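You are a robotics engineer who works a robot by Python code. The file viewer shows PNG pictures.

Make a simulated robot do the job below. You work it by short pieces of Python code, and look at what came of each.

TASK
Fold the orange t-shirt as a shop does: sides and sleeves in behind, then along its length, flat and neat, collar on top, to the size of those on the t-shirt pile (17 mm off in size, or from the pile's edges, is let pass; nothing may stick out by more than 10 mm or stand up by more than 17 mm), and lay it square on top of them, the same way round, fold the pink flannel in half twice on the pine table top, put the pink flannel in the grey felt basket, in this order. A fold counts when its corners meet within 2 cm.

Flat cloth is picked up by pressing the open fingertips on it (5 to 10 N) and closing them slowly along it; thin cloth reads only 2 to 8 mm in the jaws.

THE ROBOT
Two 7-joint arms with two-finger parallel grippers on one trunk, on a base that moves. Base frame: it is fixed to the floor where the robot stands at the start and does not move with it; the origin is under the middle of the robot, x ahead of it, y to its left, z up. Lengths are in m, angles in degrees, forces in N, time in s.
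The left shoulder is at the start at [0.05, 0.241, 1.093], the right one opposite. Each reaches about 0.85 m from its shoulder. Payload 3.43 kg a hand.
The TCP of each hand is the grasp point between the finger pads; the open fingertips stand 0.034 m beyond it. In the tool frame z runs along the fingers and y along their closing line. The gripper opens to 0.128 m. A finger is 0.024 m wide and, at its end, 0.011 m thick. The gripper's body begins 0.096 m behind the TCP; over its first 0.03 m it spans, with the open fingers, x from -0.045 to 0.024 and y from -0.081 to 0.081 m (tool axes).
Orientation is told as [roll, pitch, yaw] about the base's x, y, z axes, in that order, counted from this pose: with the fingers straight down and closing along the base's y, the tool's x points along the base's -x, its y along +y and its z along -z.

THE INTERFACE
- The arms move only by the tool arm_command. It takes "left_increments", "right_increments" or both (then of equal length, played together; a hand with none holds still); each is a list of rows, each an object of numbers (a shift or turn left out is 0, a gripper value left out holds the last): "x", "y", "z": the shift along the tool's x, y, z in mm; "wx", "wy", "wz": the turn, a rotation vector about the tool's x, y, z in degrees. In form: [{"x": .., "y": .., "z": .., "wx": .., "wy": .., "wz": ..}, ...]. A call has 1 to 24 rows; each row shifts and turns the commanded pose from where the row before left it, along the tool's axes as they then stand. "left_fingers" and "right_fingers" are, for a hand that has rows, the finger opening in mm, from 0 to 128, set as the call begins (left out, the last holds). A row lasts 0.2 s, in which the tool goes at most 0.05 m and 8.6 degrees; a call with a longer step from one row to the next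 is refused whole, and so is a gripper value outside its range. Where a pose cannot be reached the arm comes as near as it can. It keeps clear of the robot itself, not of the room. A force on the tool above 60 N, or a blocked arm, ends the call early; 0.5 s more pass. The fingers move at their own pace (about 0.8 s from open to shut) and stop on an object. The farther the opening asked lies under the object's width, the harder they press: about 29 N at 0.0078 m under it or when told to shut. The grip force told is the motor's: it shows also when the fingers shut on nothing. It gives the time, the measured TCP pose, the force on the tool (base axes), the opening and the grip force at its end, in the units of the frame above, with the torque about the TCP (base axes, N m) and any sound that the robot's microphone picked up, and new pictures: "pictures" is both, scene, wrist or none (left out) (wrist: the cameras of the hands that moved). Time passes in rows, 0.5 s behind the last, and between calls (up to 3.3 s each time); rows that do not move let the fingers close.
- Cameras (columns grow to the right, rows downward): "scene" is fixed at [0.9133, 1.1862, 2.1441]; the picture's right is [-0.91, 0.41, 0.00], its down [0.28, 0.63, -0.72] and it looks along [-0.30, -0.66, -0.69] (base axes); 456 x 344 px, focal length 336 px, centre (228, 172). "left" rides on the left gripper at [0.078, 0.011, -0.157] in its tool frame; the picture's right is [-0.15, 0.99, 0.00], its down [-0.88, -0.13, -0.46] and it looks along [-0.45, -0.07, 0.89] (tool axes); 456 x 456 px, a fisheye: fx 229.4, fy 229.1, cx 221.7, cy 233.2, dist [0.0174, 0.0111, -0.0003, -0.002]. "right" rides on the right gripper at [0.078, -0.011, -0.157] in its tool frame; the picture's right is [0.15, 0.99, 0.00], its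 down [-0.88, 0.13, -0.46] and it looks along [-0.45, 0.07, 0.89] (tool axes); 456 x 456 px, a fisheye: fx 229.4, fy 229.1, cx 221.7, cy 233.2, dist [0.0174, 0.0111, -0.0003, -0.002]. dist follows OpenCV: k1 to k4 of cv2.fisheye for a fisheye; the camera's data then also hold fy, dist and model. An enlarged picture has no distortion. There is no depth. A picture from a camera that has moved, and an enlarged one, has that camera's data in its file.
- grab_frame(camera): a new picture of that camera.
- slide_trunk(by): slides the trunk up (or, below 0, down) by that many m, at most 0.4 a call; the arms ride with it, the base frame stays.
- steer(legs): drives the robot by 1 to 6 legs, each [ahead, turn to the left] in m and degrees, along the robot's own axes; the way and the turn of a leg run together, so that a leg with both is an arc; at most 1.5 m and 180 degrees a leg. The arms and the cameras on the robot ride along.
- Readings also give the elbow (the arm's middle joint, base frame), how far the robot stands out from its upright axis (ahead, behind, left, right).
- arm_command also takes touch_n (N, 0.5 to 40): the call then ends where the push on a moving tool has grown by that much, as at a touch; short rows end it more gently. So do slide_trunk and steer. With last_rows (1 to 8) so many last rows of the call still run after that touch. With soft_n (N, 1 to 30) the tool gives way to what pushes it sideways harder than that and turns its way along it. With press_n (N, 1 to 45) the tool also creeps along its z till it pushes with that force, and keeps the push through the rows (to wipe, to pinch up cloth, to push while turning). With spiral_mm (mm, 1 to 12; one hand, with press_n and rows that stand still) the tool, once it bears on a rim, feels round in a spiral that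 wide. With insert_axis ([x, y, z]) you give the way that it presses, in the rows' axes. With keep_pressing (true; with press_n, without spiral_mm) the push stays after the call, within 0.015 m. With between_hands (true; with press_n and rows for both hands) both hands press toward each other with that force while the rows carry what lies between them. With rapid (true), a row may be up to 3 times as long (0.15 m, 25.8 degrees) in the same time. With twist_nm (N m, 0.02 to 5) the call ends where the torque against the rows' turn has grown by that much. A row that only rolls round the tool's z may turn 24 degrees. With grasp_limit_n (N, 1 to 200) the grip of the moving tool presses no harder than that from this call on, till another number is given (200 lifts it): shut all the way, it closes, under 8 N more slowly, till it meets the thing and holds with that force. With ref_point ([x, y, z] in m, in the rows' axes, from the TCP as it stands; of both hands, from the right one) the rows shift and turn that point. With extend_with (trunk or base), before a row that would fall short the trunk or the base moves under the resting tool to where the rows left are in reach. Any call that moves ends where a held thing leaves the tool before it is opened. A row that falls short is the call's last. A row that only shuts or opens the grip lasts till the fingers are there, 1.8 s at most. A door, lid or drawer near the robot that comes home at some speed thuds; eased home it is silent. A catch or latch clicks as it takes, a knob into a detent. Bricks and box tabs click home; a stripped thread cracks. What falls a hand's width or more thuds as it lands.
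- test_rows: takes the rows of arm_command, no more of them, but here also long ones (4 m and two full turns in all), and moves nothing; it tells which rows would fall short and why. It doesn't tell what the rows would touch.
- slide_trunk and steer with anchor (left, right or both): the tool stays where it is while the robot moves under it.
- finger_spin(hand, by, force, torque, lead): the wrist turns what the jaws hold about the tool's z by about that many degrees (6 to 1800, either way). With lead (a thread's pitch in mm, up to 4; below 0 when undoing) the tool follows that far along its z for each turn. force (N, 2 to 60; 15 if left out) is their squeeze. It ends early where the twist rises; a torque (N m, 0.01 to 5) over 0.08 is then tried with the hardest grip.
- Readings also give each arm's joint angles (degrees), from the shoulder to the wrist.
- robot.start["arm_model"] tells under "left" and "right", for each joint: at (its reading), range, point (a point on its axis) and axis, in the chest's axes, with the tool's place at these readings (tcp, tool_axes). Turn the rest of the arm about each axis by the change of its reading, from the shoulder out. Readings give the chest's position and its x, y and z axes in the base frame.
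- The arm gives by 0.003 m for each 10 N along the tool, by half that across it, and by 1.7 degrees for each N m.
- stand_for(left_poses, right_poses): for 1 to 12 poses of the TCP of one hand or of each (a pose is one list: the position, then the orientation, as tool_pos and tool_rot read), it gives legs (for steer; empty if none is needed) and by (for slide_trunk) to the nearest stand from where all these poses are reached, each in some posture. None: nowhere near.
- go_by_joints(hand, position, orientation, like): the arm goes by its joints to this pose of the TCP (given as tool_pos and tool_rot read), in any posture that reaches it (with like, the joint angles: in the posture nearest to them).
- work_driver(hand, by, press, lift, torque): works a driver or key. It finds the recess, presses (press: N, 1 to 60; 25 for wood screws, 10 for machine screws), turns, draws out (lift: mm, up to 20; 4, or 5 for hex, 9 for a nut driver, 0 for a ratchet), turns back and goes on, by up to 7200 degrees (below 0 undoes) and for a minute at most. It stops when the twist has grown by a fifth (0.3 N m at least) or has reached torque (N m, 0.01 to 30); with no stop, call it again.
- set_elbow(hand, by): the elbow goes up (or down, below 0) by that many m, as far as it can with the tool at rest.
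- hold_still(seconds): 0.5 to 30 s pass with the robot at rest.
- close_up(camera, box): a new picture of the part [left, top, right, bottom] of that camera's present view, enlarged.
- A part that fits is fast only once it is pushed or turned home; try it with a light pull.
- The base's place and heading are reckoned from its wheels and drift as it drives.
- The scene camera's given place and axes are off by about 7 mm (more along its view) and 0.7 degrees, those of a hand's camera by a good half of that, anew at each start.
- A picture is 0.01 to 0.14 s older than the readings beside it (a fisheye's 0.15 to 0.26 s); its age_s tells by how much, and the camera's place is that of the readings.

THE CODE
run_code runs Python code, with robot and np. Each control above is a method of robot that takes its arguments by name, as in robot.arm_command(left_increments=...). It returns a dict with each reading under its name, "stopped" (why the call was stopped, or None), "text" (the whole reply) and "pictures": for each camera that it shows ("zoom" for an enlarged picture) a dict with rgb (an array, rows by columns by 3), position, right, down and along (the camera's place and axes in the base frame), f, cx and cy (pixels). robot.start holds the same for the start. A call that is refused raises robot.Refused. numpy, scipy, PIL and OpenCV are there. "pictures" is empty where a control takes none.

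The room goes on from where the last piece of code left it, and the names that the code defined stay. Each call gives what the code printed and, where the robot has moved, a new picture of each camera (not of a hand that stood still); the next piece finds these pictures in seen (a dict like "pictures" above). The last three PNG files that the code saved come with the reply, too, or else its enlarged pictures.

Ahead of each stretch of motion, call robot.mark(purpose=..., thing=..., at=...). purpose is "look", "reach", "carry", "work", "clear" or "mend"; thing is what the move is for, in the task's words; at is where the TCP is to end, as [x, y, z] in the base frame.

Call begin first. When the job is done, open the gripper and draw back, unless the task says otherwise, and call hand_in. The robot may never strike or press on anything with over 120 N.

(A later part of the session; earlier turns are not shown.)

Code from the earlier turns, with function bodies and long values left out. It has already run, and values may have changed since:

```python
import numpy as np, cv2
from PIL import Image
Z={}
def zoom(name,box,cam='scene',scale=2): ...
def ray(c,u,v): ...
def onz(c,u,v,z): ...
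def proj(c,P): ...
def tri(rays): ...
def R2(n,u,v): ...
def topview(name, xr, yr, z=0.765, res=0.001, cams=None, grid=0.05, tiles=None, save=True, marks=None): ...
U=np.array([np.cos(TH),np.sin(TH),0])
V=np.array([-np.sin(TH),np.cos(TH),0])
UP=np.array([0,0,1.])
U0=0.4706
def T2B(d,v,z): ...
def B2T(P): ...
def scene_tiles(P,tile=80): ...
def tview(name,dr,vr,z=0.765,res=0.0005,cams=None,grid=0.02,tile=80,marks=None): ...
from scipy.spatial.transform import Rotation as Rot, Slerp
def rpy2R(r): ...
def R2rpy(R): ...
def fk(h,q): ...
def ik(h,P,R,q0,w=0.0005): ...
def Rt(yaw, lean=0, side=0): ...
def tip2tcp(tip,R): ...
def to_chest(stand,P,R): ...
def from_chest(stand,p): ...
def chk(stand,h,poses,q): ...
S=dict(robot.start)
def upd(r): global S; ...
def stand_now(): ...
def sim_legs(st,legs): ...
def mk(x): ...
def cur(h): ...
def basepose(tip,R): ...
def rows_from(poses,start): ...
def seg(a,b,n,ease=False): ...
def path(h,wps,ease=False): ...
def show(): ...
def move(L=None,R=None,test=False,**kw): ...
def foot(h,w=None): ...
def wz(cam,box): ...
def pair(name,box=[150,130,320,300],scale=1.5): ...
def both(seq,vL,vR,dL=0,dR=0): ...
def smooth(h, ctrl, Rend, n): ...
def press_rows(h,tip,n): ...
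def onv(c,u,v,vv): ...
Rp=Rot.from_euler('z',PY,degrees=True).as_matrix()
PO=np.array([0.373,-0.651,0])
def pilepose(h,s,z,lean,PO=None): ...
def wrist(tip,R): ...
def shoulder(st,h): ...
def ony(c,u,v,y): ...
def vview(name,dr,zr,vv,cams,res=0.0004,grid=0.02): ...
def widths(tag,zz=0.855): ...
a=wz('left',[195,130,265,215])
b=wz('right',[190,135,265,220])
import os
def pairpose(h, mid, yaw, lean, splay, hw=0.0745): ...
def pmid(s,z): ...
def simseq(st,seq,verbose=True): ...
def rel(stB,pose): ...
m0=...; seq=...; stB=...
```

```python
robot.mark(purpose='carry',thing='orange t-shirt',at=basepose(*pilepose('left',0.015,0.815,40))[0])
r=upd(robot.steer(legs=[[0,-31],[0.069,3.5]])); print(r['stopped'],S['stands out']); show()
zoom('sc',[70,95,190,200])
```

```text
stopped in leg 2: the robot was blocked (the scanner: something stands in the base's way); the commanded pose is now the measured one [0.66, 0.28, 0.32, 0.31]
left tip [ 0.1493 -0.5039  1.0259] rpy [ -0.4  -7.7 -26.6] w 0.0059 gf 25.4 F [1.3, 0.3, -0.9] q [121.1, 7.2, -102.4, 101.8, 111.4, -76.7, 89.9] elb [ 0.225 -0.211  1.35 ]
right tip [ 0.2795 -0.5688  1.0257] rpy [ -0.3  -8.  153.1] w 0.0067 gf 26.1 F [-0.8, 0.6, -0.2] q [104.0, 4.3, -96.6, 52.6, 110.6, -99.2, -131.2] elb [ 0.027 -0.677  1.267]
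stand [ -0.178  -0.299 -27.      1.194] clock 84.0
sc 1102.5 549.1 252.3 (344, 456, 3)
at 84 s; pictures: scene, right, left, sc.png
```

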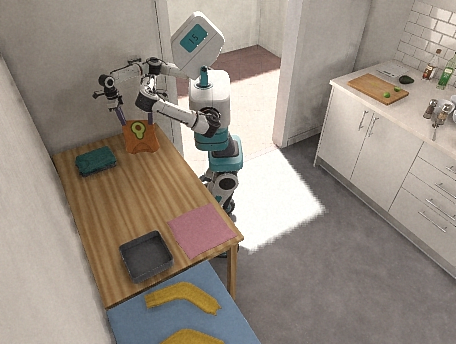

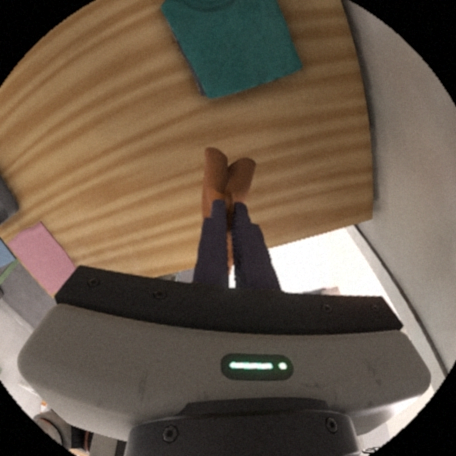

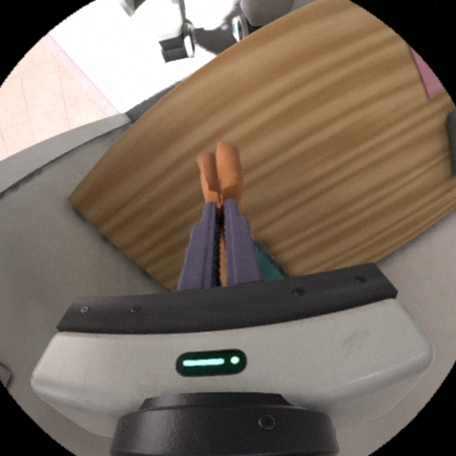

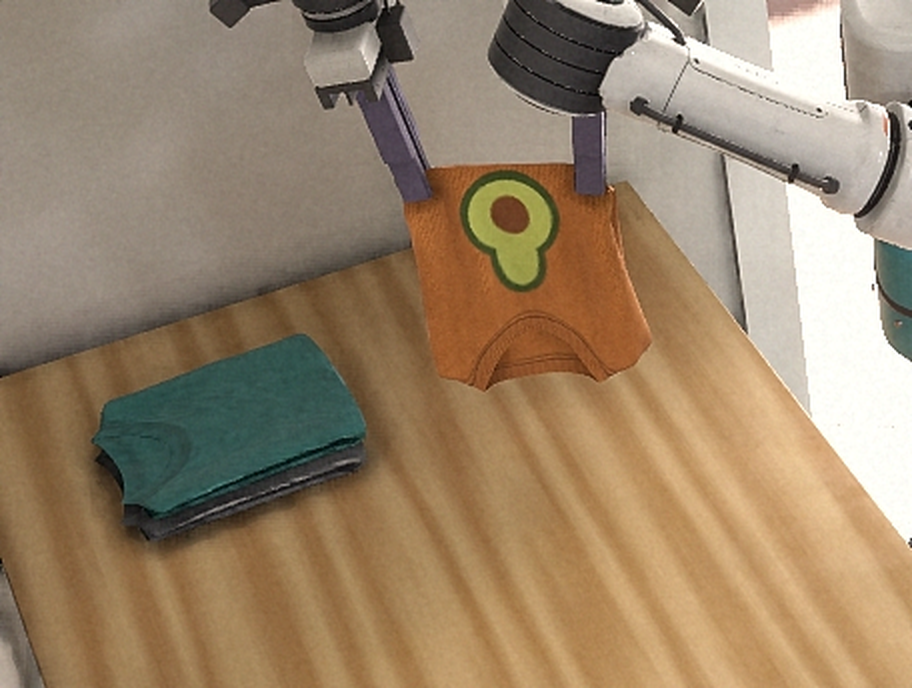

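```python
tl,Rl=cur('left'); tr,Rr_=cur('right'); m0=(tl+tr)/2; y0=np.degrees(np.arctan2((tr-tl)[0],-(tr-tl)[1])); print(m0,y0,np.linalg.norm(tr-tl))
for sfar,ln in[(0.215,72),(0.215,80),(0.2,75),(0.19,75)]:
    seq=[]
    for i in range(1,13):
        s=i/12; seq.append((m0*(1-s)+pmid(sfar,1.04)*s,y0+(3-y0)*min(1,s*1.3),ln*s,8-5*s))
    for i in range(0,10):
        s=i/9; seq.append((pmid(sfar,1.0)*(1-s)+pmid(0.015,0.815)*s,3,ln-(ln-35)*s,3))
    print(sfar,ln,[round(np.linalg.norm(wrist(*pairpose(h,*seq[12]))-shoulder(stand_now(),h)),3) for h in['left','right']])
    move([pairpose('left',*q) for q in seq],[pairpose('right',*q) for q in seq],test=True)
c=wz('right',[140,0,330,120]); tview('wP',(0.32,0.66),(-0.82,-0.50),z=0.795,res=0.0004,cams=[c]);
c=wz('right',[250,60,456,300]); tview('wW',(-0.1,0.5),(-0.95,-0.70),z=0.760,res=0.0008,cams=[c]);
```

```text
[ 0.21439172 -0.53631379  1.02581937] 63.52443344724528 0.1455165471802443
0.215 72 [np.float64(0.588), np.float64(0.624)]
right hand would fall short: row 12, 13 (row 12: the arm is stretched; short by 0.006 m and 1.0 degrees; another posture of the arm reaches the last pose; with extend_with the robot looks for a place from which the rows are in reach)
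0.215 80 [np.float64(0.591), np.float64(0.623)]
right hand would fall short: row 12, 13 (row 12: the arm is stretched; short by 0.004 m and 1.0 degrees; another posture of the arm reaches the last pose; with extend_with the robot looks for a place from which the rows are in reach)
0.2 75 [np.float64(0.58), np.float64(0.609)]
every row is in reach
0.19 75 [np.float64(0.575), np.float64(0.6)]
every row is in reach
at 84 s; pictures: scene, wP.png, wW.png
```

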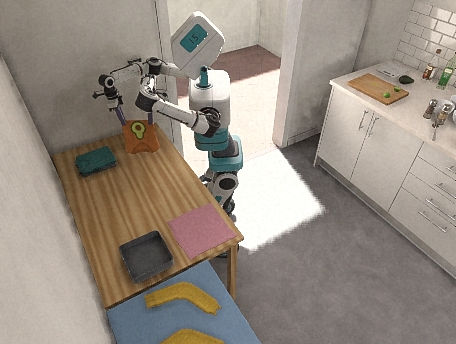

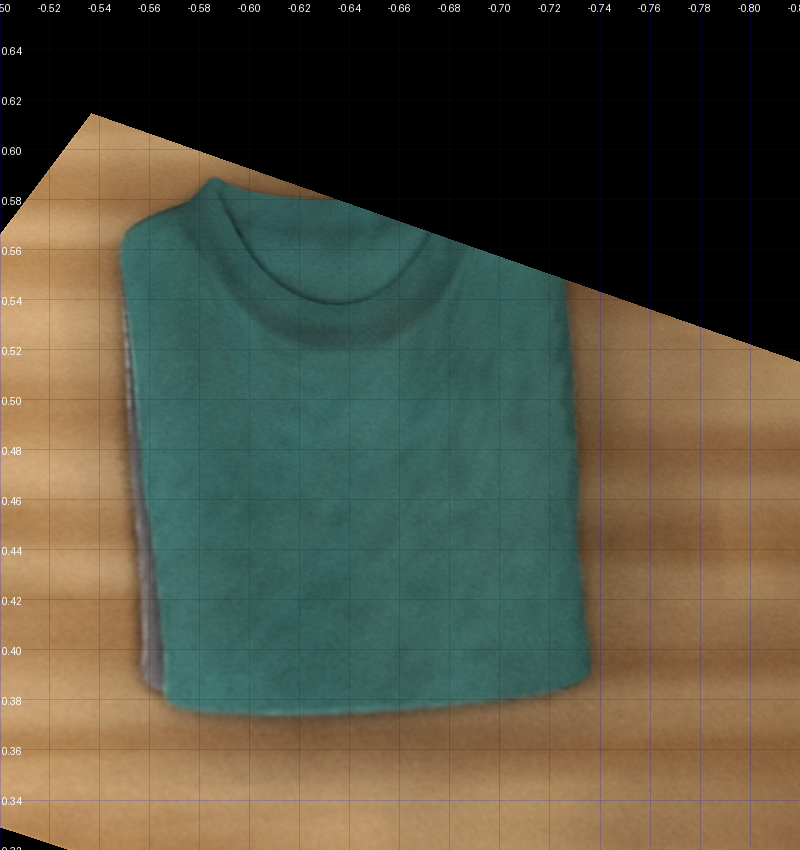

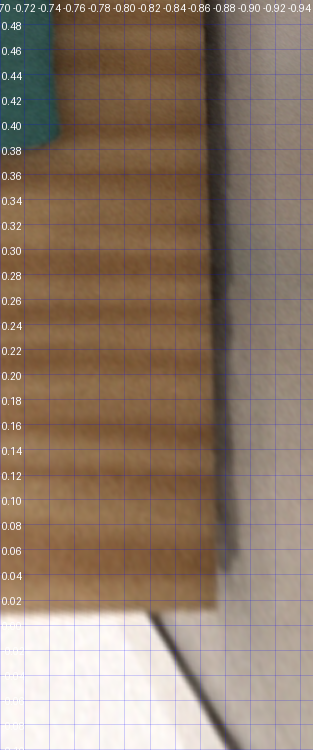

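```python
PO=np.array([0.374,-0.647,0])
seq=[]
for i in range(1,25):
    s=i/24; s=0.3*s+0.7*(0.5-0.5*np.cos(np.pi*s))
    mid=m0*(1-s)+pmid(0.2,1.03)*s; mid[2]+=0.012*np.sin(np.pi*s)
    seq.append((mid,y0+(3-y0)*min(1,s*1.08),75*s**1.3,8-4.5*s))
simseq(stand_now(),seq)
L=[pairpose('left',*q) for q in seq]; Rr=[pairpose('right',*q) for q in seq]
print(max(np.linalg.norm([r['wx'],r['wy'],r['wz']]) for r in rows_from(L,cur('left'))+rows_from(Rr,cur('right'))))
move(L,Rr,test=True)
```

```text
left 2 [ 0.175 -0.506  1.028] 59 2 err 0.000 0.0 [ 120.    7. -103.   97.  111.  -79.   81.] elb [ 0.226 -0.212  1.345]
left 5 [ 0.221 -0.509  1.033] 52 8 err 0.000 0.0 [ 119.    5. -105.   88.  110.  -85.   66.] elb [ 0.225 -0.224  1.339]
left 8 [ 0.284 -0.515  1.037] 42 18 err 0.000 0.0 [ 118.    0. -109.   76.  105.  -89.   48.] elb [ 0.216 -0.249  1.332]
left 11 [ 0.357 -0.524  1.04 ] 31 30 err 0.000 0.0 [ 116.   -5. -115.   66.   96.  -89.   32.] elb [ 0.204 -0.275  1.321]
left 14 [ 0.431 -0.535  1.039] 20 45 err 0.000 0.0 [ 114.   -8. -123.   63.   85.  -82.   22.] elb [ 0.2   -0.289  1.308]
left 17 [ 0.497 -0.546  1.036] 10 58 err 0.000 0.0 [ 111.   -9. -132.   62.   71.  -73.   22.] elb [ 0.204 -0.294  1.29 ]
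left 20 [ 0.547 -0.557  1.032] 3 69 err 0.000 0.0 [ 107.  -10. -139.   59.   59.  -65.   26.] elb [ 0.209 -0.299  1.267]
left 23 [ 0.57  -0.563  1.03 ] 3 75 err 0.000 0.0 [ 101.  -13. -143.   50.   54.  -65.   27.] elb [ 0.204 -0.314  1.236]
right 2 [ 0.3   -0.58   1.028] 59 2 err 0.000 0.0 [ 103.    1.  -96.   43.  111.  -99. -134.] elb [ 0.033 -0.663  1.263]
right 5 [ 0.335 -0.599  1.033] 52 8 err 0.000 0.0 [ 102.   -2.  -95.   28.  111.  -98. -138.] elb [ 0.042 -0.645  1.255]
right 8 [ 0.381 -0.623  1.037] 42 18 err 0.001 0.5 [ 100.   -7.  -92.    8.  113.  -93. -143.] elb [ 0.052 -0.619  1.244]
right 11 [ 0.431 -0.649  1.04 ] 31 30 err 0.000 0.1 [  97.   -3.  -87.    8.  115.  -81. -139.] elb [ 0.047 -0.641  1.233]
right 14 [ 0.48  -0.673  1.039] 20 45 err 0.000 0.0 [  92.   11.  -86.   33.  114.  -57. -124.] elb [ 0.014 -0.711  1.208]
right 17 [ 0.522 -0.691  1.036] 10 58 err 0.000 0.0 [  87.   15.  -87.   42.  109.  -34. -114.] elb [ 0.    -0.729  1.18 ]
right 20 [ 0.555 -0.704  1.032] 3 69 err 0.000 0.0 [  83.   13.  -88.   41.  105.  -17. -110.] elb [ 0.006 -0.719  1.157]
right 23 [ 0.578 -0.71   1.03 ] 3 75 err 0.000 0.0 [  76.    4.  -66.   25.  116.  -19. -143.] elb [ 0.026 -0.678  1.127]
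6.16976755274375
right hand would fall short: row 10 (row 10: the arm is stretched; short by 0.019 m and 5.0 degrees; another posture of the arm reaches the last pose; with extend_with the robot looks for a place from which the rows are in reach)
at 84 s; pictures: scene
```

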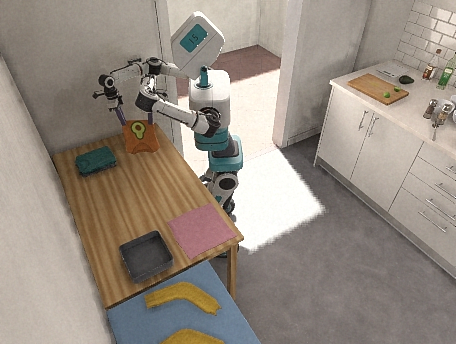

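```python
seq=[]
for i in range(1,25):
    s=i/24; s=0.3*s+0.7*(0.5-0.5*np.cos(np.pi*s))
    mid=m0*(1-s)+pmid(0.198,1.03)*s; mid[2]+=0.010*np.sin(np.pi*s)
    seq.append((mid,y0+(3-y0)*min(1,s*1.08),75*s**0.95,8-4.5*s))
L=[pairpose('left',*q) for q in seq]; Rr=[pairpose('right',*q) for q in seq]
print([round(float(np.linalg.norm(wrist(*p)-shoulder(stand_now(),'right'))),3) for p in Rr])
t=move(L,Rr,test=True)
if t['text'].startswith('every'):
    r=move(L,Rr); print(S['stands out'])
    pair('p14',[60,80,400,420])
    zoom('sc',[55,95,165,195])
```

```text
[0.569, 0.572, 0.576, 0.58, 0.584, 0.587, 0.59, 0.592, 0.593, 0.593, 0.591, 0.589, 0.586, 0.582, 0.579, 0.577, 0.575, 0.575, 0.576, 0.578, 0.582, 0.591, 0.598, 0.603]
every row is in reach
["left joints allow a turn about the tool's z of: [200.0, -190.0]", "right joints allow a turn about the tool's z of: [330.0, -40.0]", 'stops so far: 1']
left tip [ 0.5679 -0.5633  1.03  ] rpy [ 75.2  -0.9 -90.4] w 0.0058 gf 25.2 F [0.4, -2.4, -1.0] q [94.6, -6.2, -123.7, 51.0, 35.8, -72.2, 20.4] elb [ 0.227 -0.291  1.206]
right tip [ 0.5754 -0.7096  1.0296] rpy [-75.2  -0.8  96.5] w 0.0065 gf 25.3 F [0.5, -1.0, -1.2] q [75.6, 6.7, -68.6, 29.5, 112.2, -17.2, -137.4] elb [ 0.02  -0.69   1.123]
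stand [ -0.178  -0.299 -27.      1.193] clock 89.3
[0.86, 0.28, 0.3, 0.33]
sc 1157.6 633.9 264.9 (344, 456, 3)
at 90 s; pictures: scene, right, left, p14.png, sc.png
```

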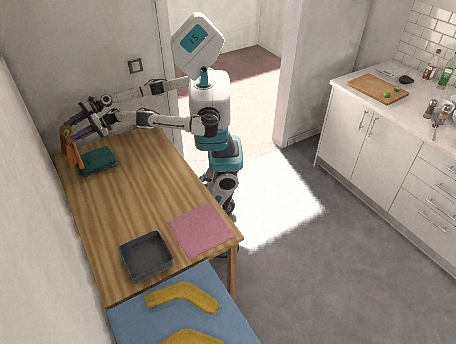

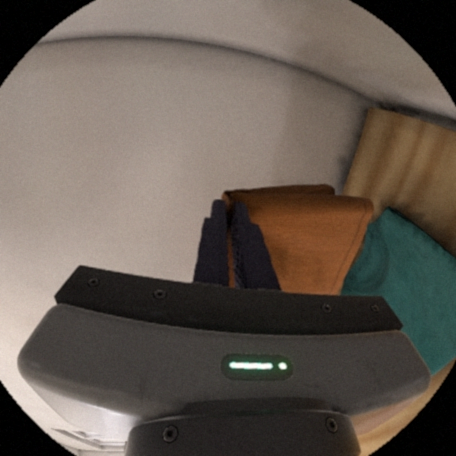

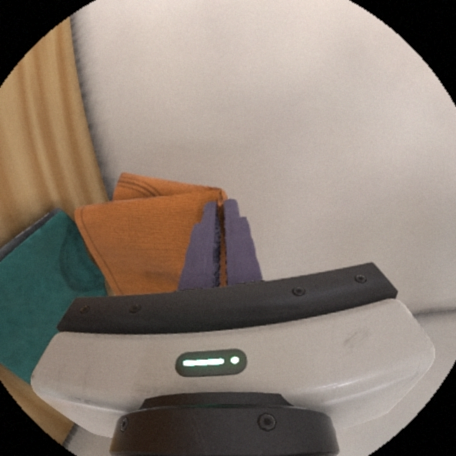

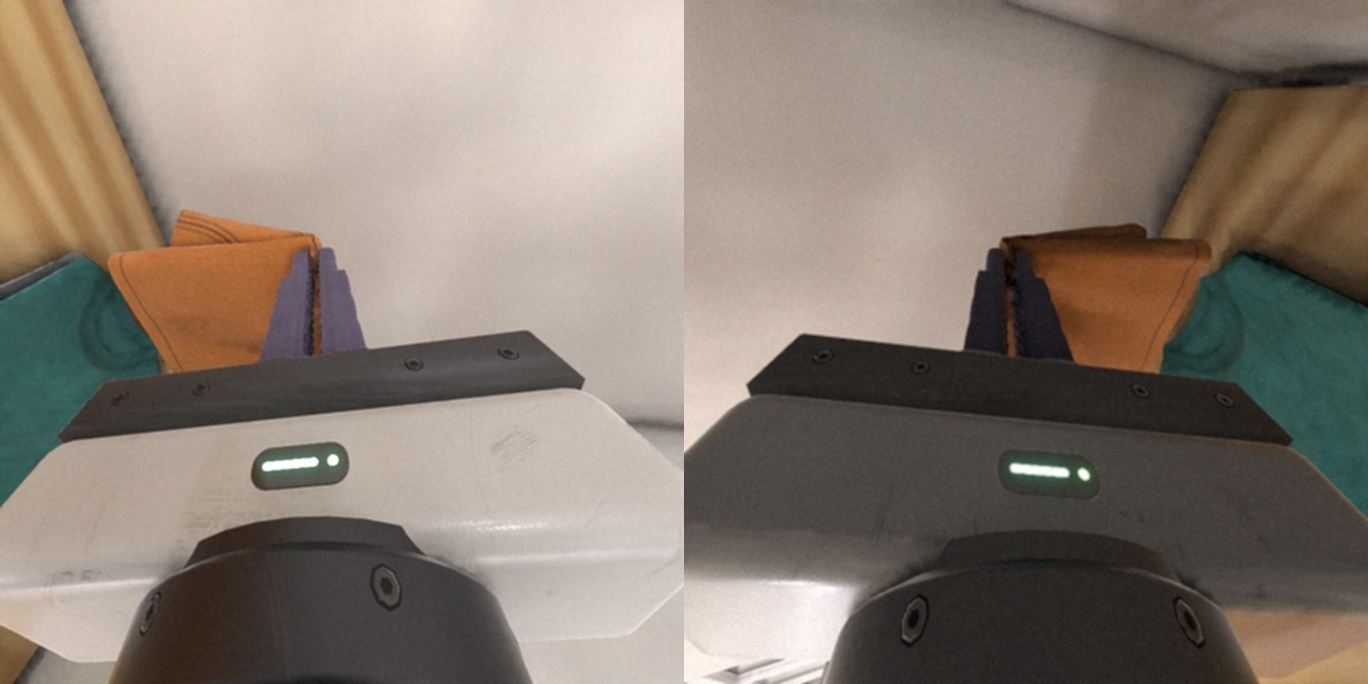

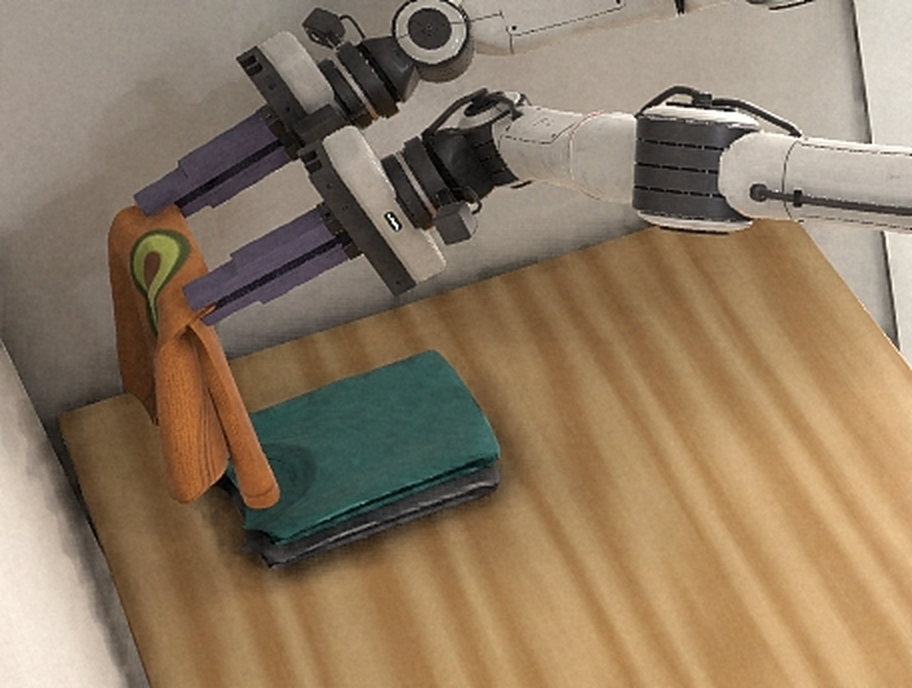

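```python
a=wz('left',[60,150,240,310]); b=wz('right',[215,150,395,310]); Z['a']=a;Z['b']=b
Image.fromarray(np.hstack([cv2.resize(a['rgb'],(800,800),interpolation=cv2.INTER_CUBIC),cv2.resize(b['rgb'],(800,800),interpolation=cv2.INTER_CUBIC)])).save('hem.png')
s=wz('scene',[55,118,110,180]); Z['s']=s; Image.fromarray(cv2.resize(s['rgb'],(1368,1032),interpolation=cv2.INTER_CUBIC)).save('sh.png')
```

```text
at 90 s; pictures: hem.png, sh.png
```

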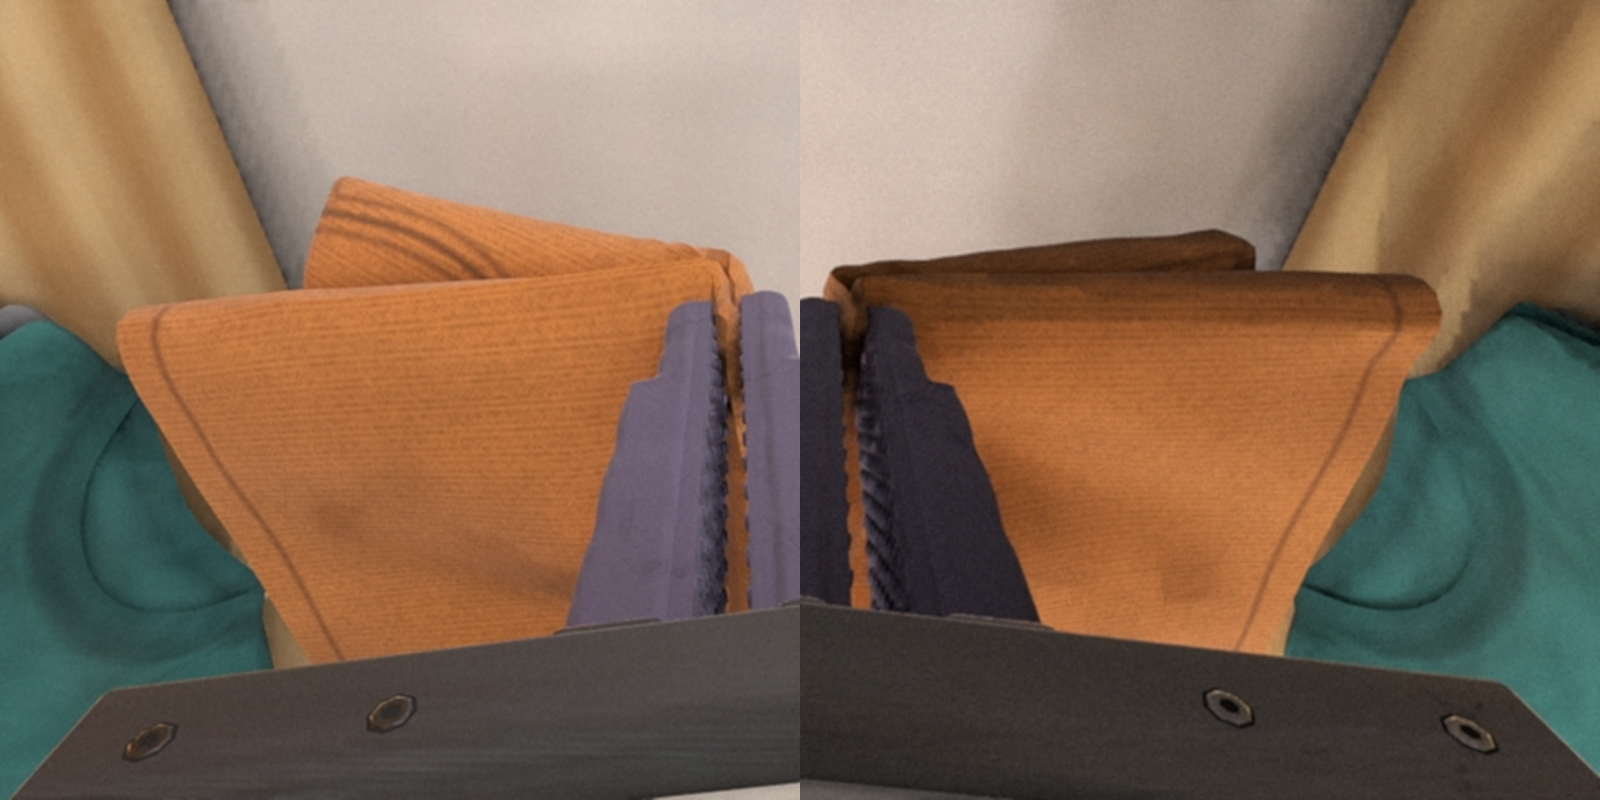

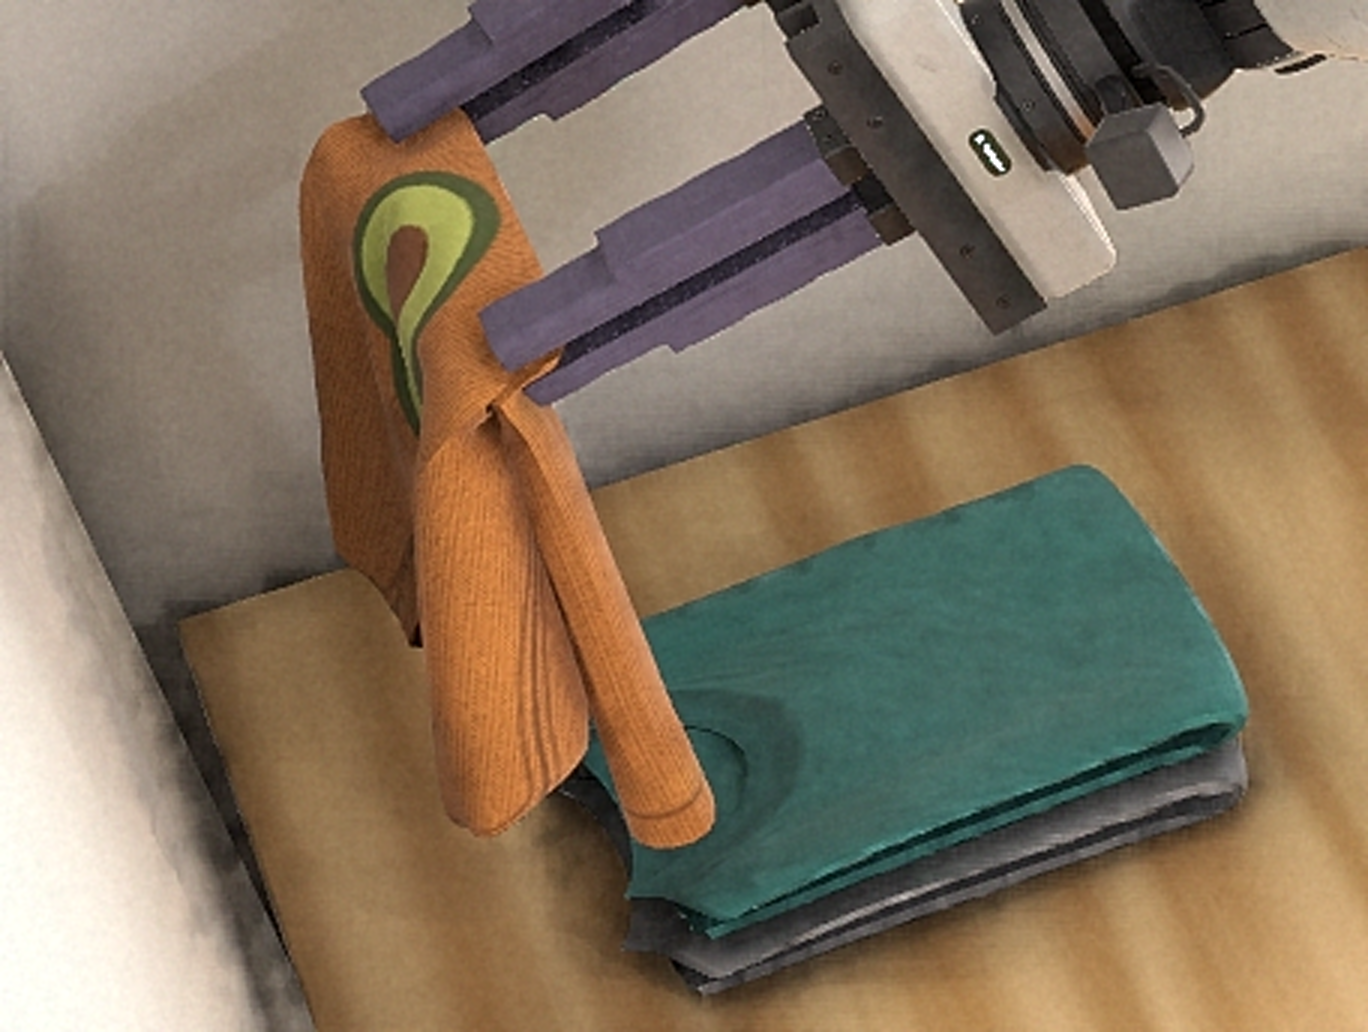

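```python
k=456/800
SOFF=U*0.004+V*0.012+UP*0.0
sc_=dict(Z['s']); sc_['position']=np.array(sc_['position'])+SOFF
def tT(rs): 
    P,e=tri(rs); return np.round(B2T(P),4),np.round(e,4)
print('L shoulder',tT([ray(Z['a'],340*k,179*k),ray(sc_,485/3,835/3)]))
print('L hem',tT([ray(Z['a'],118*k,322*k),ray(sc_,690/3,848/3)]))
print('R shoulder',tT([ray(Z['b'],(1218-800)*k,231*k),ray(sc_,337/3,555/3)]))
def ond(c,u,v,dd):
    o,d=ray(c,u,v); s=(dd+U0-o@U)/(d@U); return np.round(B2T(o+d*s),4)
print('R hem',ond(Z['b'],(1430-800)*k,280*k,0.585))
```

```text
L shoulder (array([ 0.6221, -0.5253,  0.886 ]), array([0.0006, 0.0006]))
L hem (array([ 0.5662, -0.5509,  0.834 ]), array([0.0012, 0.0012]))
R shoulder (array([ 0.637 , -0.7266,  0.8704]), array([0.0032, 0.0032]))
R hem [ 0.585  -0.7359  0.8349]
at 90 s; pictures: none, as the robot has not moved
```

```python
st=stand_now()
mA=pmid(0.198,1.03); mB=from_chest(st,np.array([0.46,0.07,1.01-st[3]])); print(mB)
seq=[]
for i in range(1,25):
    s=i/24; s=0.3*s+0.7*(0.5-0.5*np.cos(np.pi*s))
    mid=mA*(1-s)+mB*s; mid[2]+=0.012*np.sin(np.pi*s)
    seq.append((mid,3+(-15-3)*s,75-105*s**1.35,3.5-2*s))
L=[pairpose('left',*q) for q in seq]; Rr=[pairpose('right',*q) for q in seq]
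print([round(float(np.linalg.norm(wrist(*p)-shoulder(stand_now(),'right'))),3) for p in Rr])
print(max(np.linalg.norm([r['wx'],r['wy'],r['wz']]) for r in rows_from(L,cur('left'))+rows_from(Rr,cur('right'))))
simseq(st,seq)
t=move(L,Rr,test=True)
```

```text
[ 0.26374981 -0.44539517  1.01      ]
[0.596, 0.588, 0.577, 0.566, 0.553, 0.54, 0.528, 0.518, 0.511, 0.507, 0.507, 0.512, 0.52, 0.53, 0.542, 0.555, 0.567, 0.579, 0.589, 0.598, 0.606, 0.611, 0.616, 0.618]
6.864398581354241
left 2 [ 0.55  -0.551  1.031] 2 72 err 0.000 0.0 [  98.   -2. -122.   61.   37.  -75.   22.] elb [ 0.238 -0.27   1.226]
left 5 [ 0.517 -0.529  1.033] -0 65 err 0.000 0.0 [ 103.    6. -119.   76.   43.  -77.   20.] elb [ 0.253 -0.233  1.255]
left 8 [ 0.474 -0.5    1.034] -3 52 err 0.000 0.0 [ 108.   15. -113.   88.   56.  -78.   14.] elb [ 0.264 -0.186  1.28 ]
left 11 [ 0.425 -0.468  1.032] -6 34 err 0.000 0.0 [ 110.   23. -105.   92.   74.  -79.    1.] elb [ 0.269 -0.141  1.289]
left 14 [ 0.377 -0.435  1.027] -9 14 err 0.000 0.0 [109.  28. -99.  87.  94. -85. -13.] elb [ 0.274 -0.117  1.28 ]
left 17 [ 0.334 -0.407  1.02 ] -12 -6 err 0.000 0.0 [105.  28. -96.  79. 108. -95. -24.] elb [ 0.278 -0.116  1.263]
left 20 [ 0.301 -0.386  1.014] -14 -21 err 0.000 0.0 [ 101.   27.  -94.   71.  118. -103.  -30.] elb [ 0.282 -0.124  1.244]
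left 23 [ 0.283 -0.374  1.01 ] -15 -30 err 0.000 0.0 [  98.   26.  -94.   67.  123. -108.  -32.] elb [ 0.283 -0.132  1.231]
right 2 [ 0.554 -0.698  1.031] 2 72 err 0.000 0.0 [ 85.  14. -98.  46.  99.  -8. -95.] elb [ 0.002 -0.726  1.164]
right 5 [ 0.517 -0.676  1.033] -0 65 err 0.000 0.0 [ 86.  21. -91.  63.  59. -24. -57.] elb [-0.021 -0.752  1.17 ]
right 8 [ 0.467 -0.647  1.034] -3 52 err 0.000 0.0 [ 92.  22. -92.  74.  64. -44. -52.] elb [-0.025 -0.758  1.203]
right 11 [ 0.41  -0.614  1.032] -6 34 err 0.000 0.0 [ 98.  18. -91.  74.  79. -65. -52.] elb [-0.011 -0.739  1.234]
right 14 [ 0.353 -0.581  1.027] -9 14 err 0.000 0.0 [101.   9. -89.  63.  92. -85. -54.] elb [ 0.015 -0.7    1.25 ]
right 17 [ 0.303 -0.552  1.02 ] -12 -6 err 0.000 0.0 [ 100.   -2.  -89.   45.  101. -101.  -57.] elb [ 0.042 -0.649  1.246]
right 20 [ 0.266 -0.53   1.014] -14 -21 err 0.000 0.0 [  98.  -13.  -93.   23.  108. -114.  -64.] elb [ 0.06  -0.59   1.234]
right 23 [ 0.245 -0.517  1.01 ] -15 -30 err 0.004 1.5 [ 103.  -20. -146.   17.  162. -114.  -70.] elb [ 0.063 -0.56   1.242]
right hand would fall short: row 23, 24 (row 23: joint 6 at its end (1 is at the shoulder); short by 0.007 m and 3.0 degrees; no clear posture reaches the last pose from here; it does with the base 0.1 m ahead and 0.0 to the left and the trunk moved by -0.15; with extend_with the robot looks for a place from which the rows are in reach)
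at 90 s; pictures: scene
```

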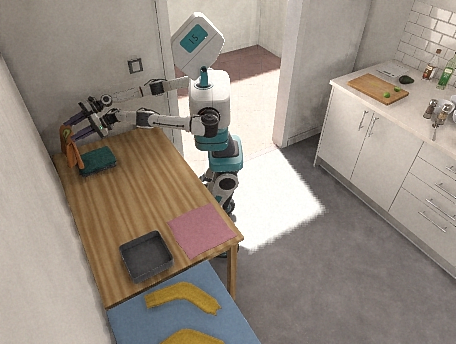

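```python
mB=from_chest(st,np.array([0.46,0.04,1.005-st[3]])); print(mB)
seq=[]
for i in range(1,25):
    s=i/24; s=0.3*s+0.7*(0.5-0.5*np.cos(np.pi*s))
    mid=mA*(1-s)+mB*s; mid[2]+=0.014*np.sin(np.pi*s)
    seq.append((mid,3+(-12-3)*s,75-98*s**1.3,3.5-2*s))
L=[pairpose('left',*q) for q in seq]; Rr=[pairpose('right',*q) for q in seq]
t=move(L,Rr,test=True)
if t['text'].startswith('every'):
    robot.mark(purpose='mend',thing='orange t-shirt',at=basepose(*L[-1])[0])
    r=move(L,Rr); print(S['stands out'])
    pair('p15',{'left':[150,110,350,310],'right':[110,110,310,310]})
    zoom('sc',[95,105,185,195])
```

```text
[ 0.2501301  -0.47212537  1.005     ]
every row is in reach
["left joints allow a turn about the tool's z of: [150.0, -220.0]", "right joints allow a turn about the tool's z of: [240.0, -110.0]", 'stops so far: 1']
left tip [ 0.265  -0.3993  1.0064] rpy [ -23.    -1.2 -101.7] w 0.0054 gf 24.4 F [1.7, 0.0, 0.2] q [98.5, 26.6, -92.3, 77.0, 118.8, -101.2, -21.8] elb [ 0.285 -0.128  1.236]
right tip [ 0.2351 -0.5446  1.0063] rpy [23.3 -1.4 77.2] w 0.0063 gf 24.6 F [-1.6, 0.6, 0.1] q [102.4, -3.1, -105.6, 42.4, 123.3, -108.0, -59.0] elb [ 0.045 -0.642  1.255]
stand [ -0.178  -0.299 -27.      1.194] clock 95.6
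[0.64, 0.28, 0.42, 0.3]
sc 1286.3 564.4 256.1 (344, 456, 3)
at 96 s; pictures: scene, right, left, p15.png, sc.png
```

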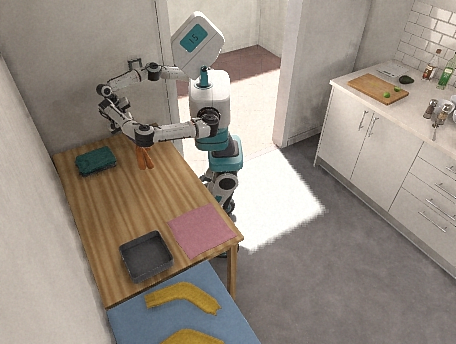

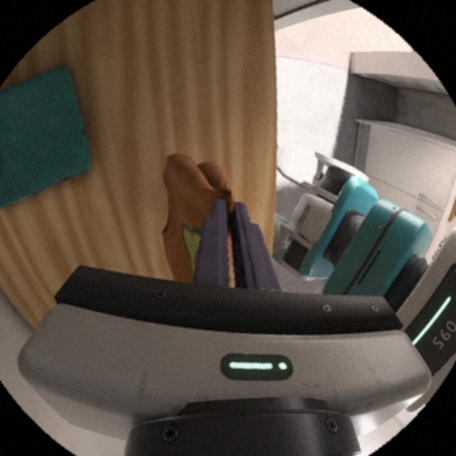

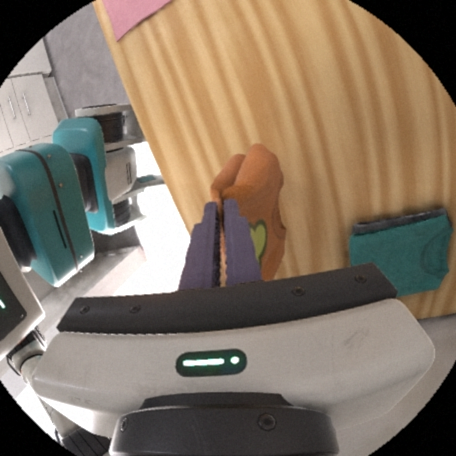

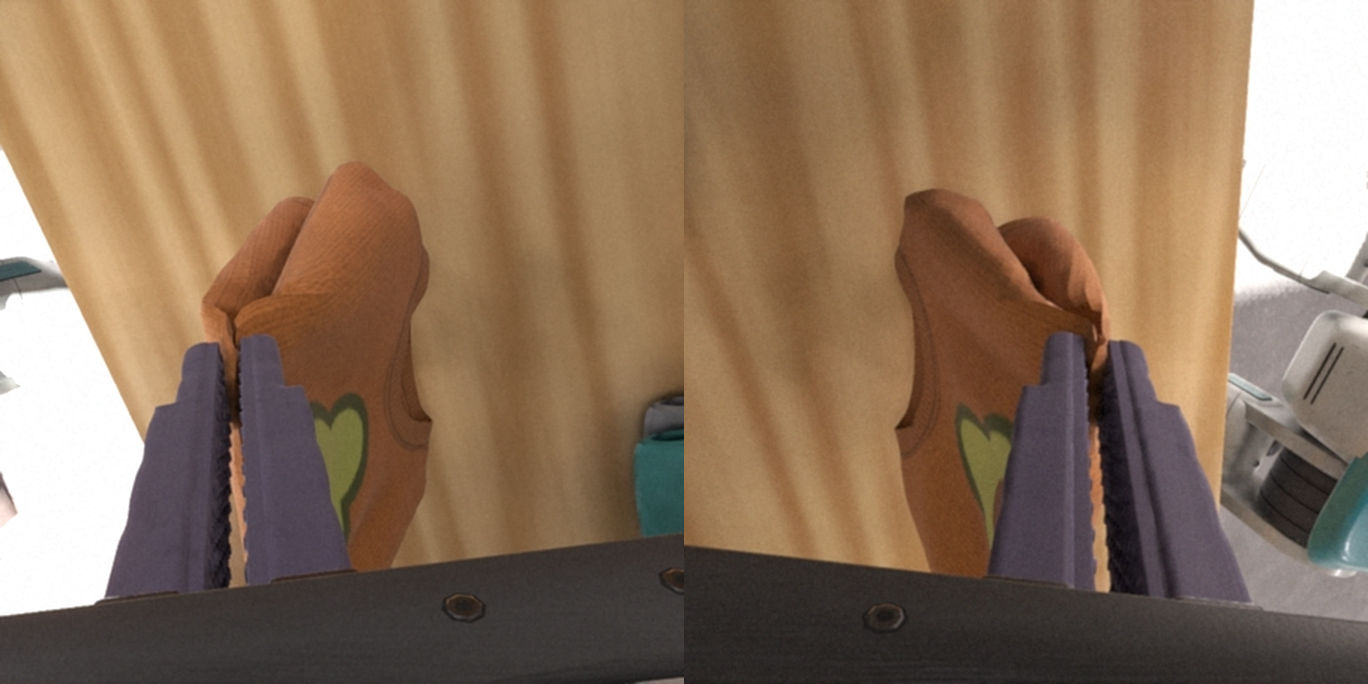

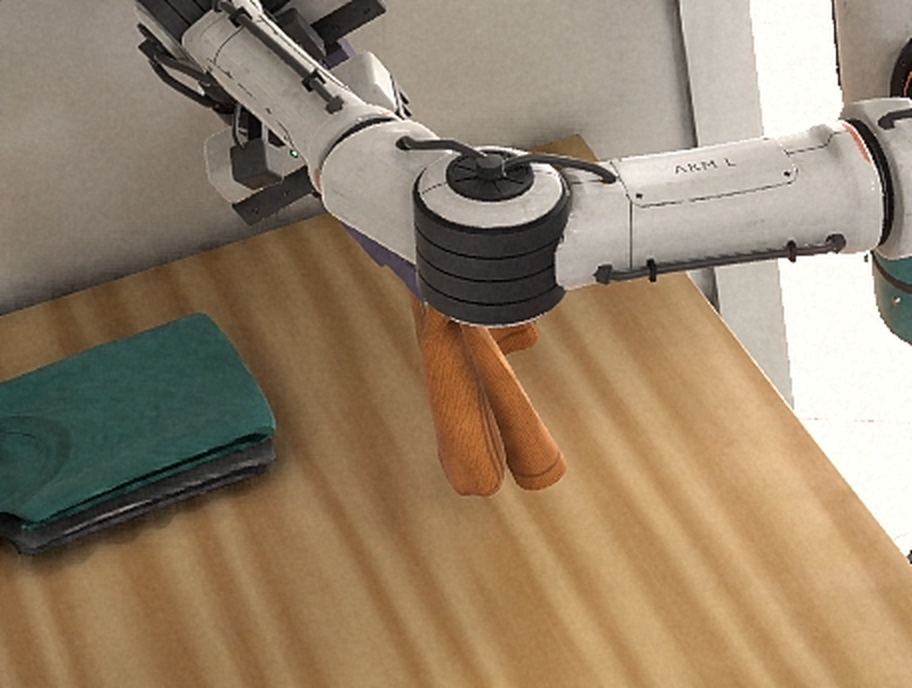

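```python
sc_=dict(Z['sc']); sc_['position']=np.array(sc_['position'])+SOFF
P,e=tri([ray(Z['p15left'],352/1.5,162/1.5),ray(sc_,478/2,494/2)]); P=B2T(P); print(P,e)
Ry=Rot.from_euler('z',-12,degrees=True).as_matrix()
print('left shoulder in pair frame',Ry.T@(P-mB))
for zz in(0.83,0.85):
    print(zz,'R sh',Ry.T@(B2T(onz(Z['p15right'],(935-684)/1.5,189/1.5,zz))-mB),'L hem',Ry.T@(B2T(onz(Z['p15left'],297/1.5,197/1.5,zz))-mB),'R hem',Ry.T@(B2T(onz(Z['p15right'],(1035-684)/1.5,217/1.5,zz))-mB))
s=wz('scene',[128,135,168,175]); Image.fromarray(cv2.resize(s['rgb'],(912,688),interpolation=cv2.INTER_CUBIC)).save('sh.png')
```

```text
[ 0.27425995 -0.36175684  0.83917349] [np.float64(0.0013834230125672885), np.float64(0.0013834230125672263)]
left shoulder in pair frame [ 0.00065566  0.11297359 -0.16582651]
0.83 R sh [ 0.01017331 -0.09513507 -0.175     ] L hem [-0.03373962  0.09698596 -0.175     ] R hem [-0.04456202 -0.08462067 -0.175     ]
0.85 R sh [ 0.01487109 -0.09876747 -0.155     ] L hem [-0.02696412  0.10035627 -0.155     ] R hem [-0.03667683 -0.08886535 -0.155     ]
at 96 s; pictures: sh.png
```

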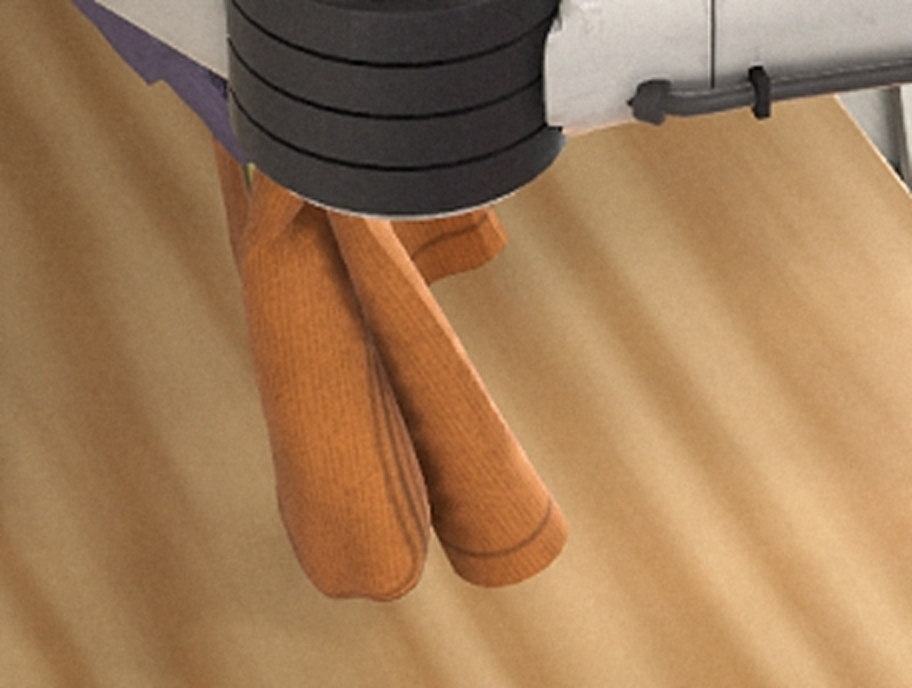

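```python
robot.mark(purpose='mend',thing='orange t-shirt',at=basepose(*pairpose('left',(0.37,-0.36,0.785),0,15,0))[0])
r=upd(robot.steer(legs=[[0,27]])); print(r['stopped'],S['stands out']); show()
tl,Rl=cur('left'); tr,Rr_=cur('right'); m0=(tl+tr)/2; y0=np.degrees(np.arctan2((tr-tl)[0],-(tr-tl)[1])); print(m0,y0,np.linalg.norm(tr-tl))
```

```text
None [0.64, 0.28, 0.43, 0.3]
left tip [ 0.2625 -0.1888  1.0062] rpy [-23.1  -1.5 -74.4] w 0.0054 gf 24.1 F [-0.7, 0.2, -1.1] q [98.3, 26.8, -92.1, 77.1, 118.9, -101.0, -21.7] elb [0.156 0.064 1.235]
right tip [ 0.3022 -0.3309  1.0064] rpy [ 23.2  -1.4 104.6] w 0.0063 gf 24.5 F [-1.2, -0.6, -0.9] q [102.4, -3.4, -105.6, 42.1, 123.1, -108.1, -59.3] elb [ 0.177 -0.503  1.255]
stand [-0.177 -0.301  0.1    1.194] clock 98.1
[ 0.28235715 -0.25986987  1.00629776] 15.598601422851022 0.14756910022796016
at 99 s; pictures: scene, right, left
```

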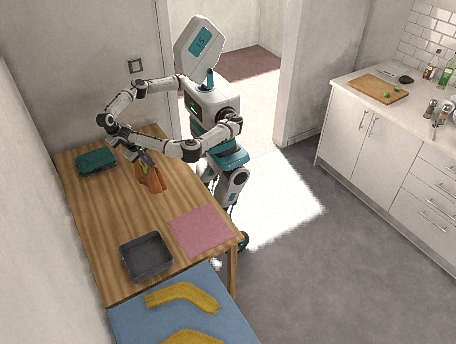

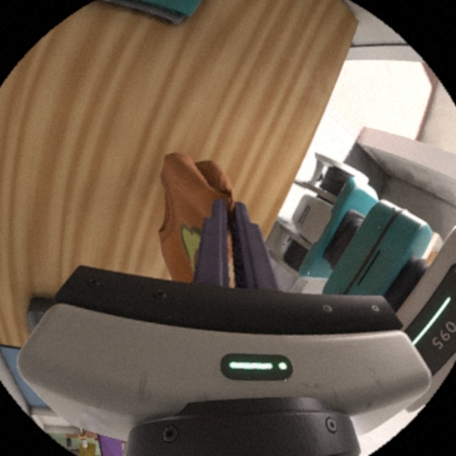

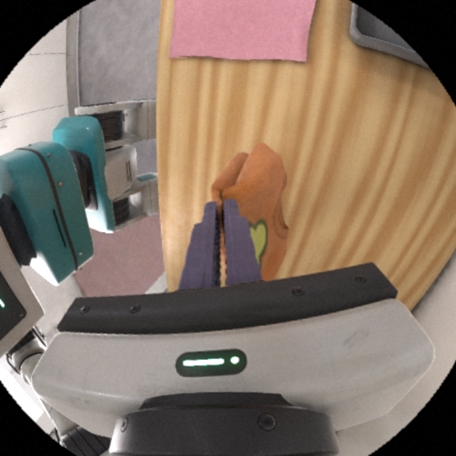

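```python
vP=-0.35
mS=np.array([0.195,vP,0.985]); seq=[]
for i in range(1,11):
    s=i/10; s=0.2*s+0.8*(0.5-0.5*np.cos(np.pi*s))
    seq.append((m0*(1-s)+mS*s,y0*(1-s),-23+18*s,1.5))
L=[pairpose('left',*q) for q in seq]; Rr=[pairpose('right',*q) for q in seq]
seq2=[]
for i in range(1,23):
    s=i/22; s=0.6*s+0.4*(0.5-0.5*np.cos(np.pi*s))
    seq2.append((np.array([0.195+0.175*(s+0.04*np.sin(np.pi*s)),vP,0.985-0.197*s]),0,-5+15*s,1.5))
L2=[pairpose('left',*q) for q in seq2]; R2_=[pairpose('right',*q) for q in seq2]
t=move(L+L2[1::2],Rr+R2_[1::2],test=True)
if t['text'].startswith('every'):
    r=move(L,Rr)
    r=move(L2,R2_)
    pair('p16',{'left':[40,110,300,370],'right':[160,110,420,370]})
    zoom('sc',[100,130,190,210])
```

```text
every row is in reach
["left joints allow a turn about the tool's z of: [160.0, -210.0]", "right joints allow a turn about the tool's z of: [210.0, -160.0]", 'stops so far: 1']
left tip [ 0.1952 -0.2756  0.9851] rpy [ -5.   -2.  -89.9] w 0.0054 gf 24.5 F [-0.1, 2.0, -0.1] q [102.1, 20.0, -92.4, 103.8, 106.6, -87.6, -6.8] elb [0.164 0.029 1.255]
right tip [ 0.1949 -0.4237  0.9852] rpy [ 5.  -1.4 89.7] w 0.0063 gf 24.7 F [-0.6, -0.1, -0.2] q [115.3, 36.3, -107.8, 113.9, 113.0, -80.2, -17.7] elb [ 0.114 -0.708  1.3  ]
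stand [-0.176 -0.301  0.1    1.194] clock 101.5
["left joints allow a turn about the tool's z of: [150.0, -200.0]", "right joints allow a turn about the tool's z of: [200.0, -140.0]", 'stops so far: 1']
left tip [ 0.3699 -0.273   0.7881] rpy [  9.9  -1.  -90.1] w 0.0052 gf 23.4 F [-1.1, -0.6, 2.6] q [83.5, 9.7, -107.4, 72.2, 80.2, -65.4, -23.0] elb [ 0.179 -0.024  1.154]
right tip [ 0.37   -0.4232  0.7876] rpy [-9.8 -1.5 90.6] w 0.0061 gf 24.4 F [-0.1, -0.1, 0.4] q [91.7, 23.0, -119.5, 82.7, 86.7, -55.4, -27.7] elb [ 0.167 -0.645  1.194]
stand [-0.176 -0.301  0.1    1.195] clock 106.6
sc 1447.0 584.9 180.6 (344, 456, 3)
at 107 s; pictures: scene, right, left, p16.png, sc.png
```

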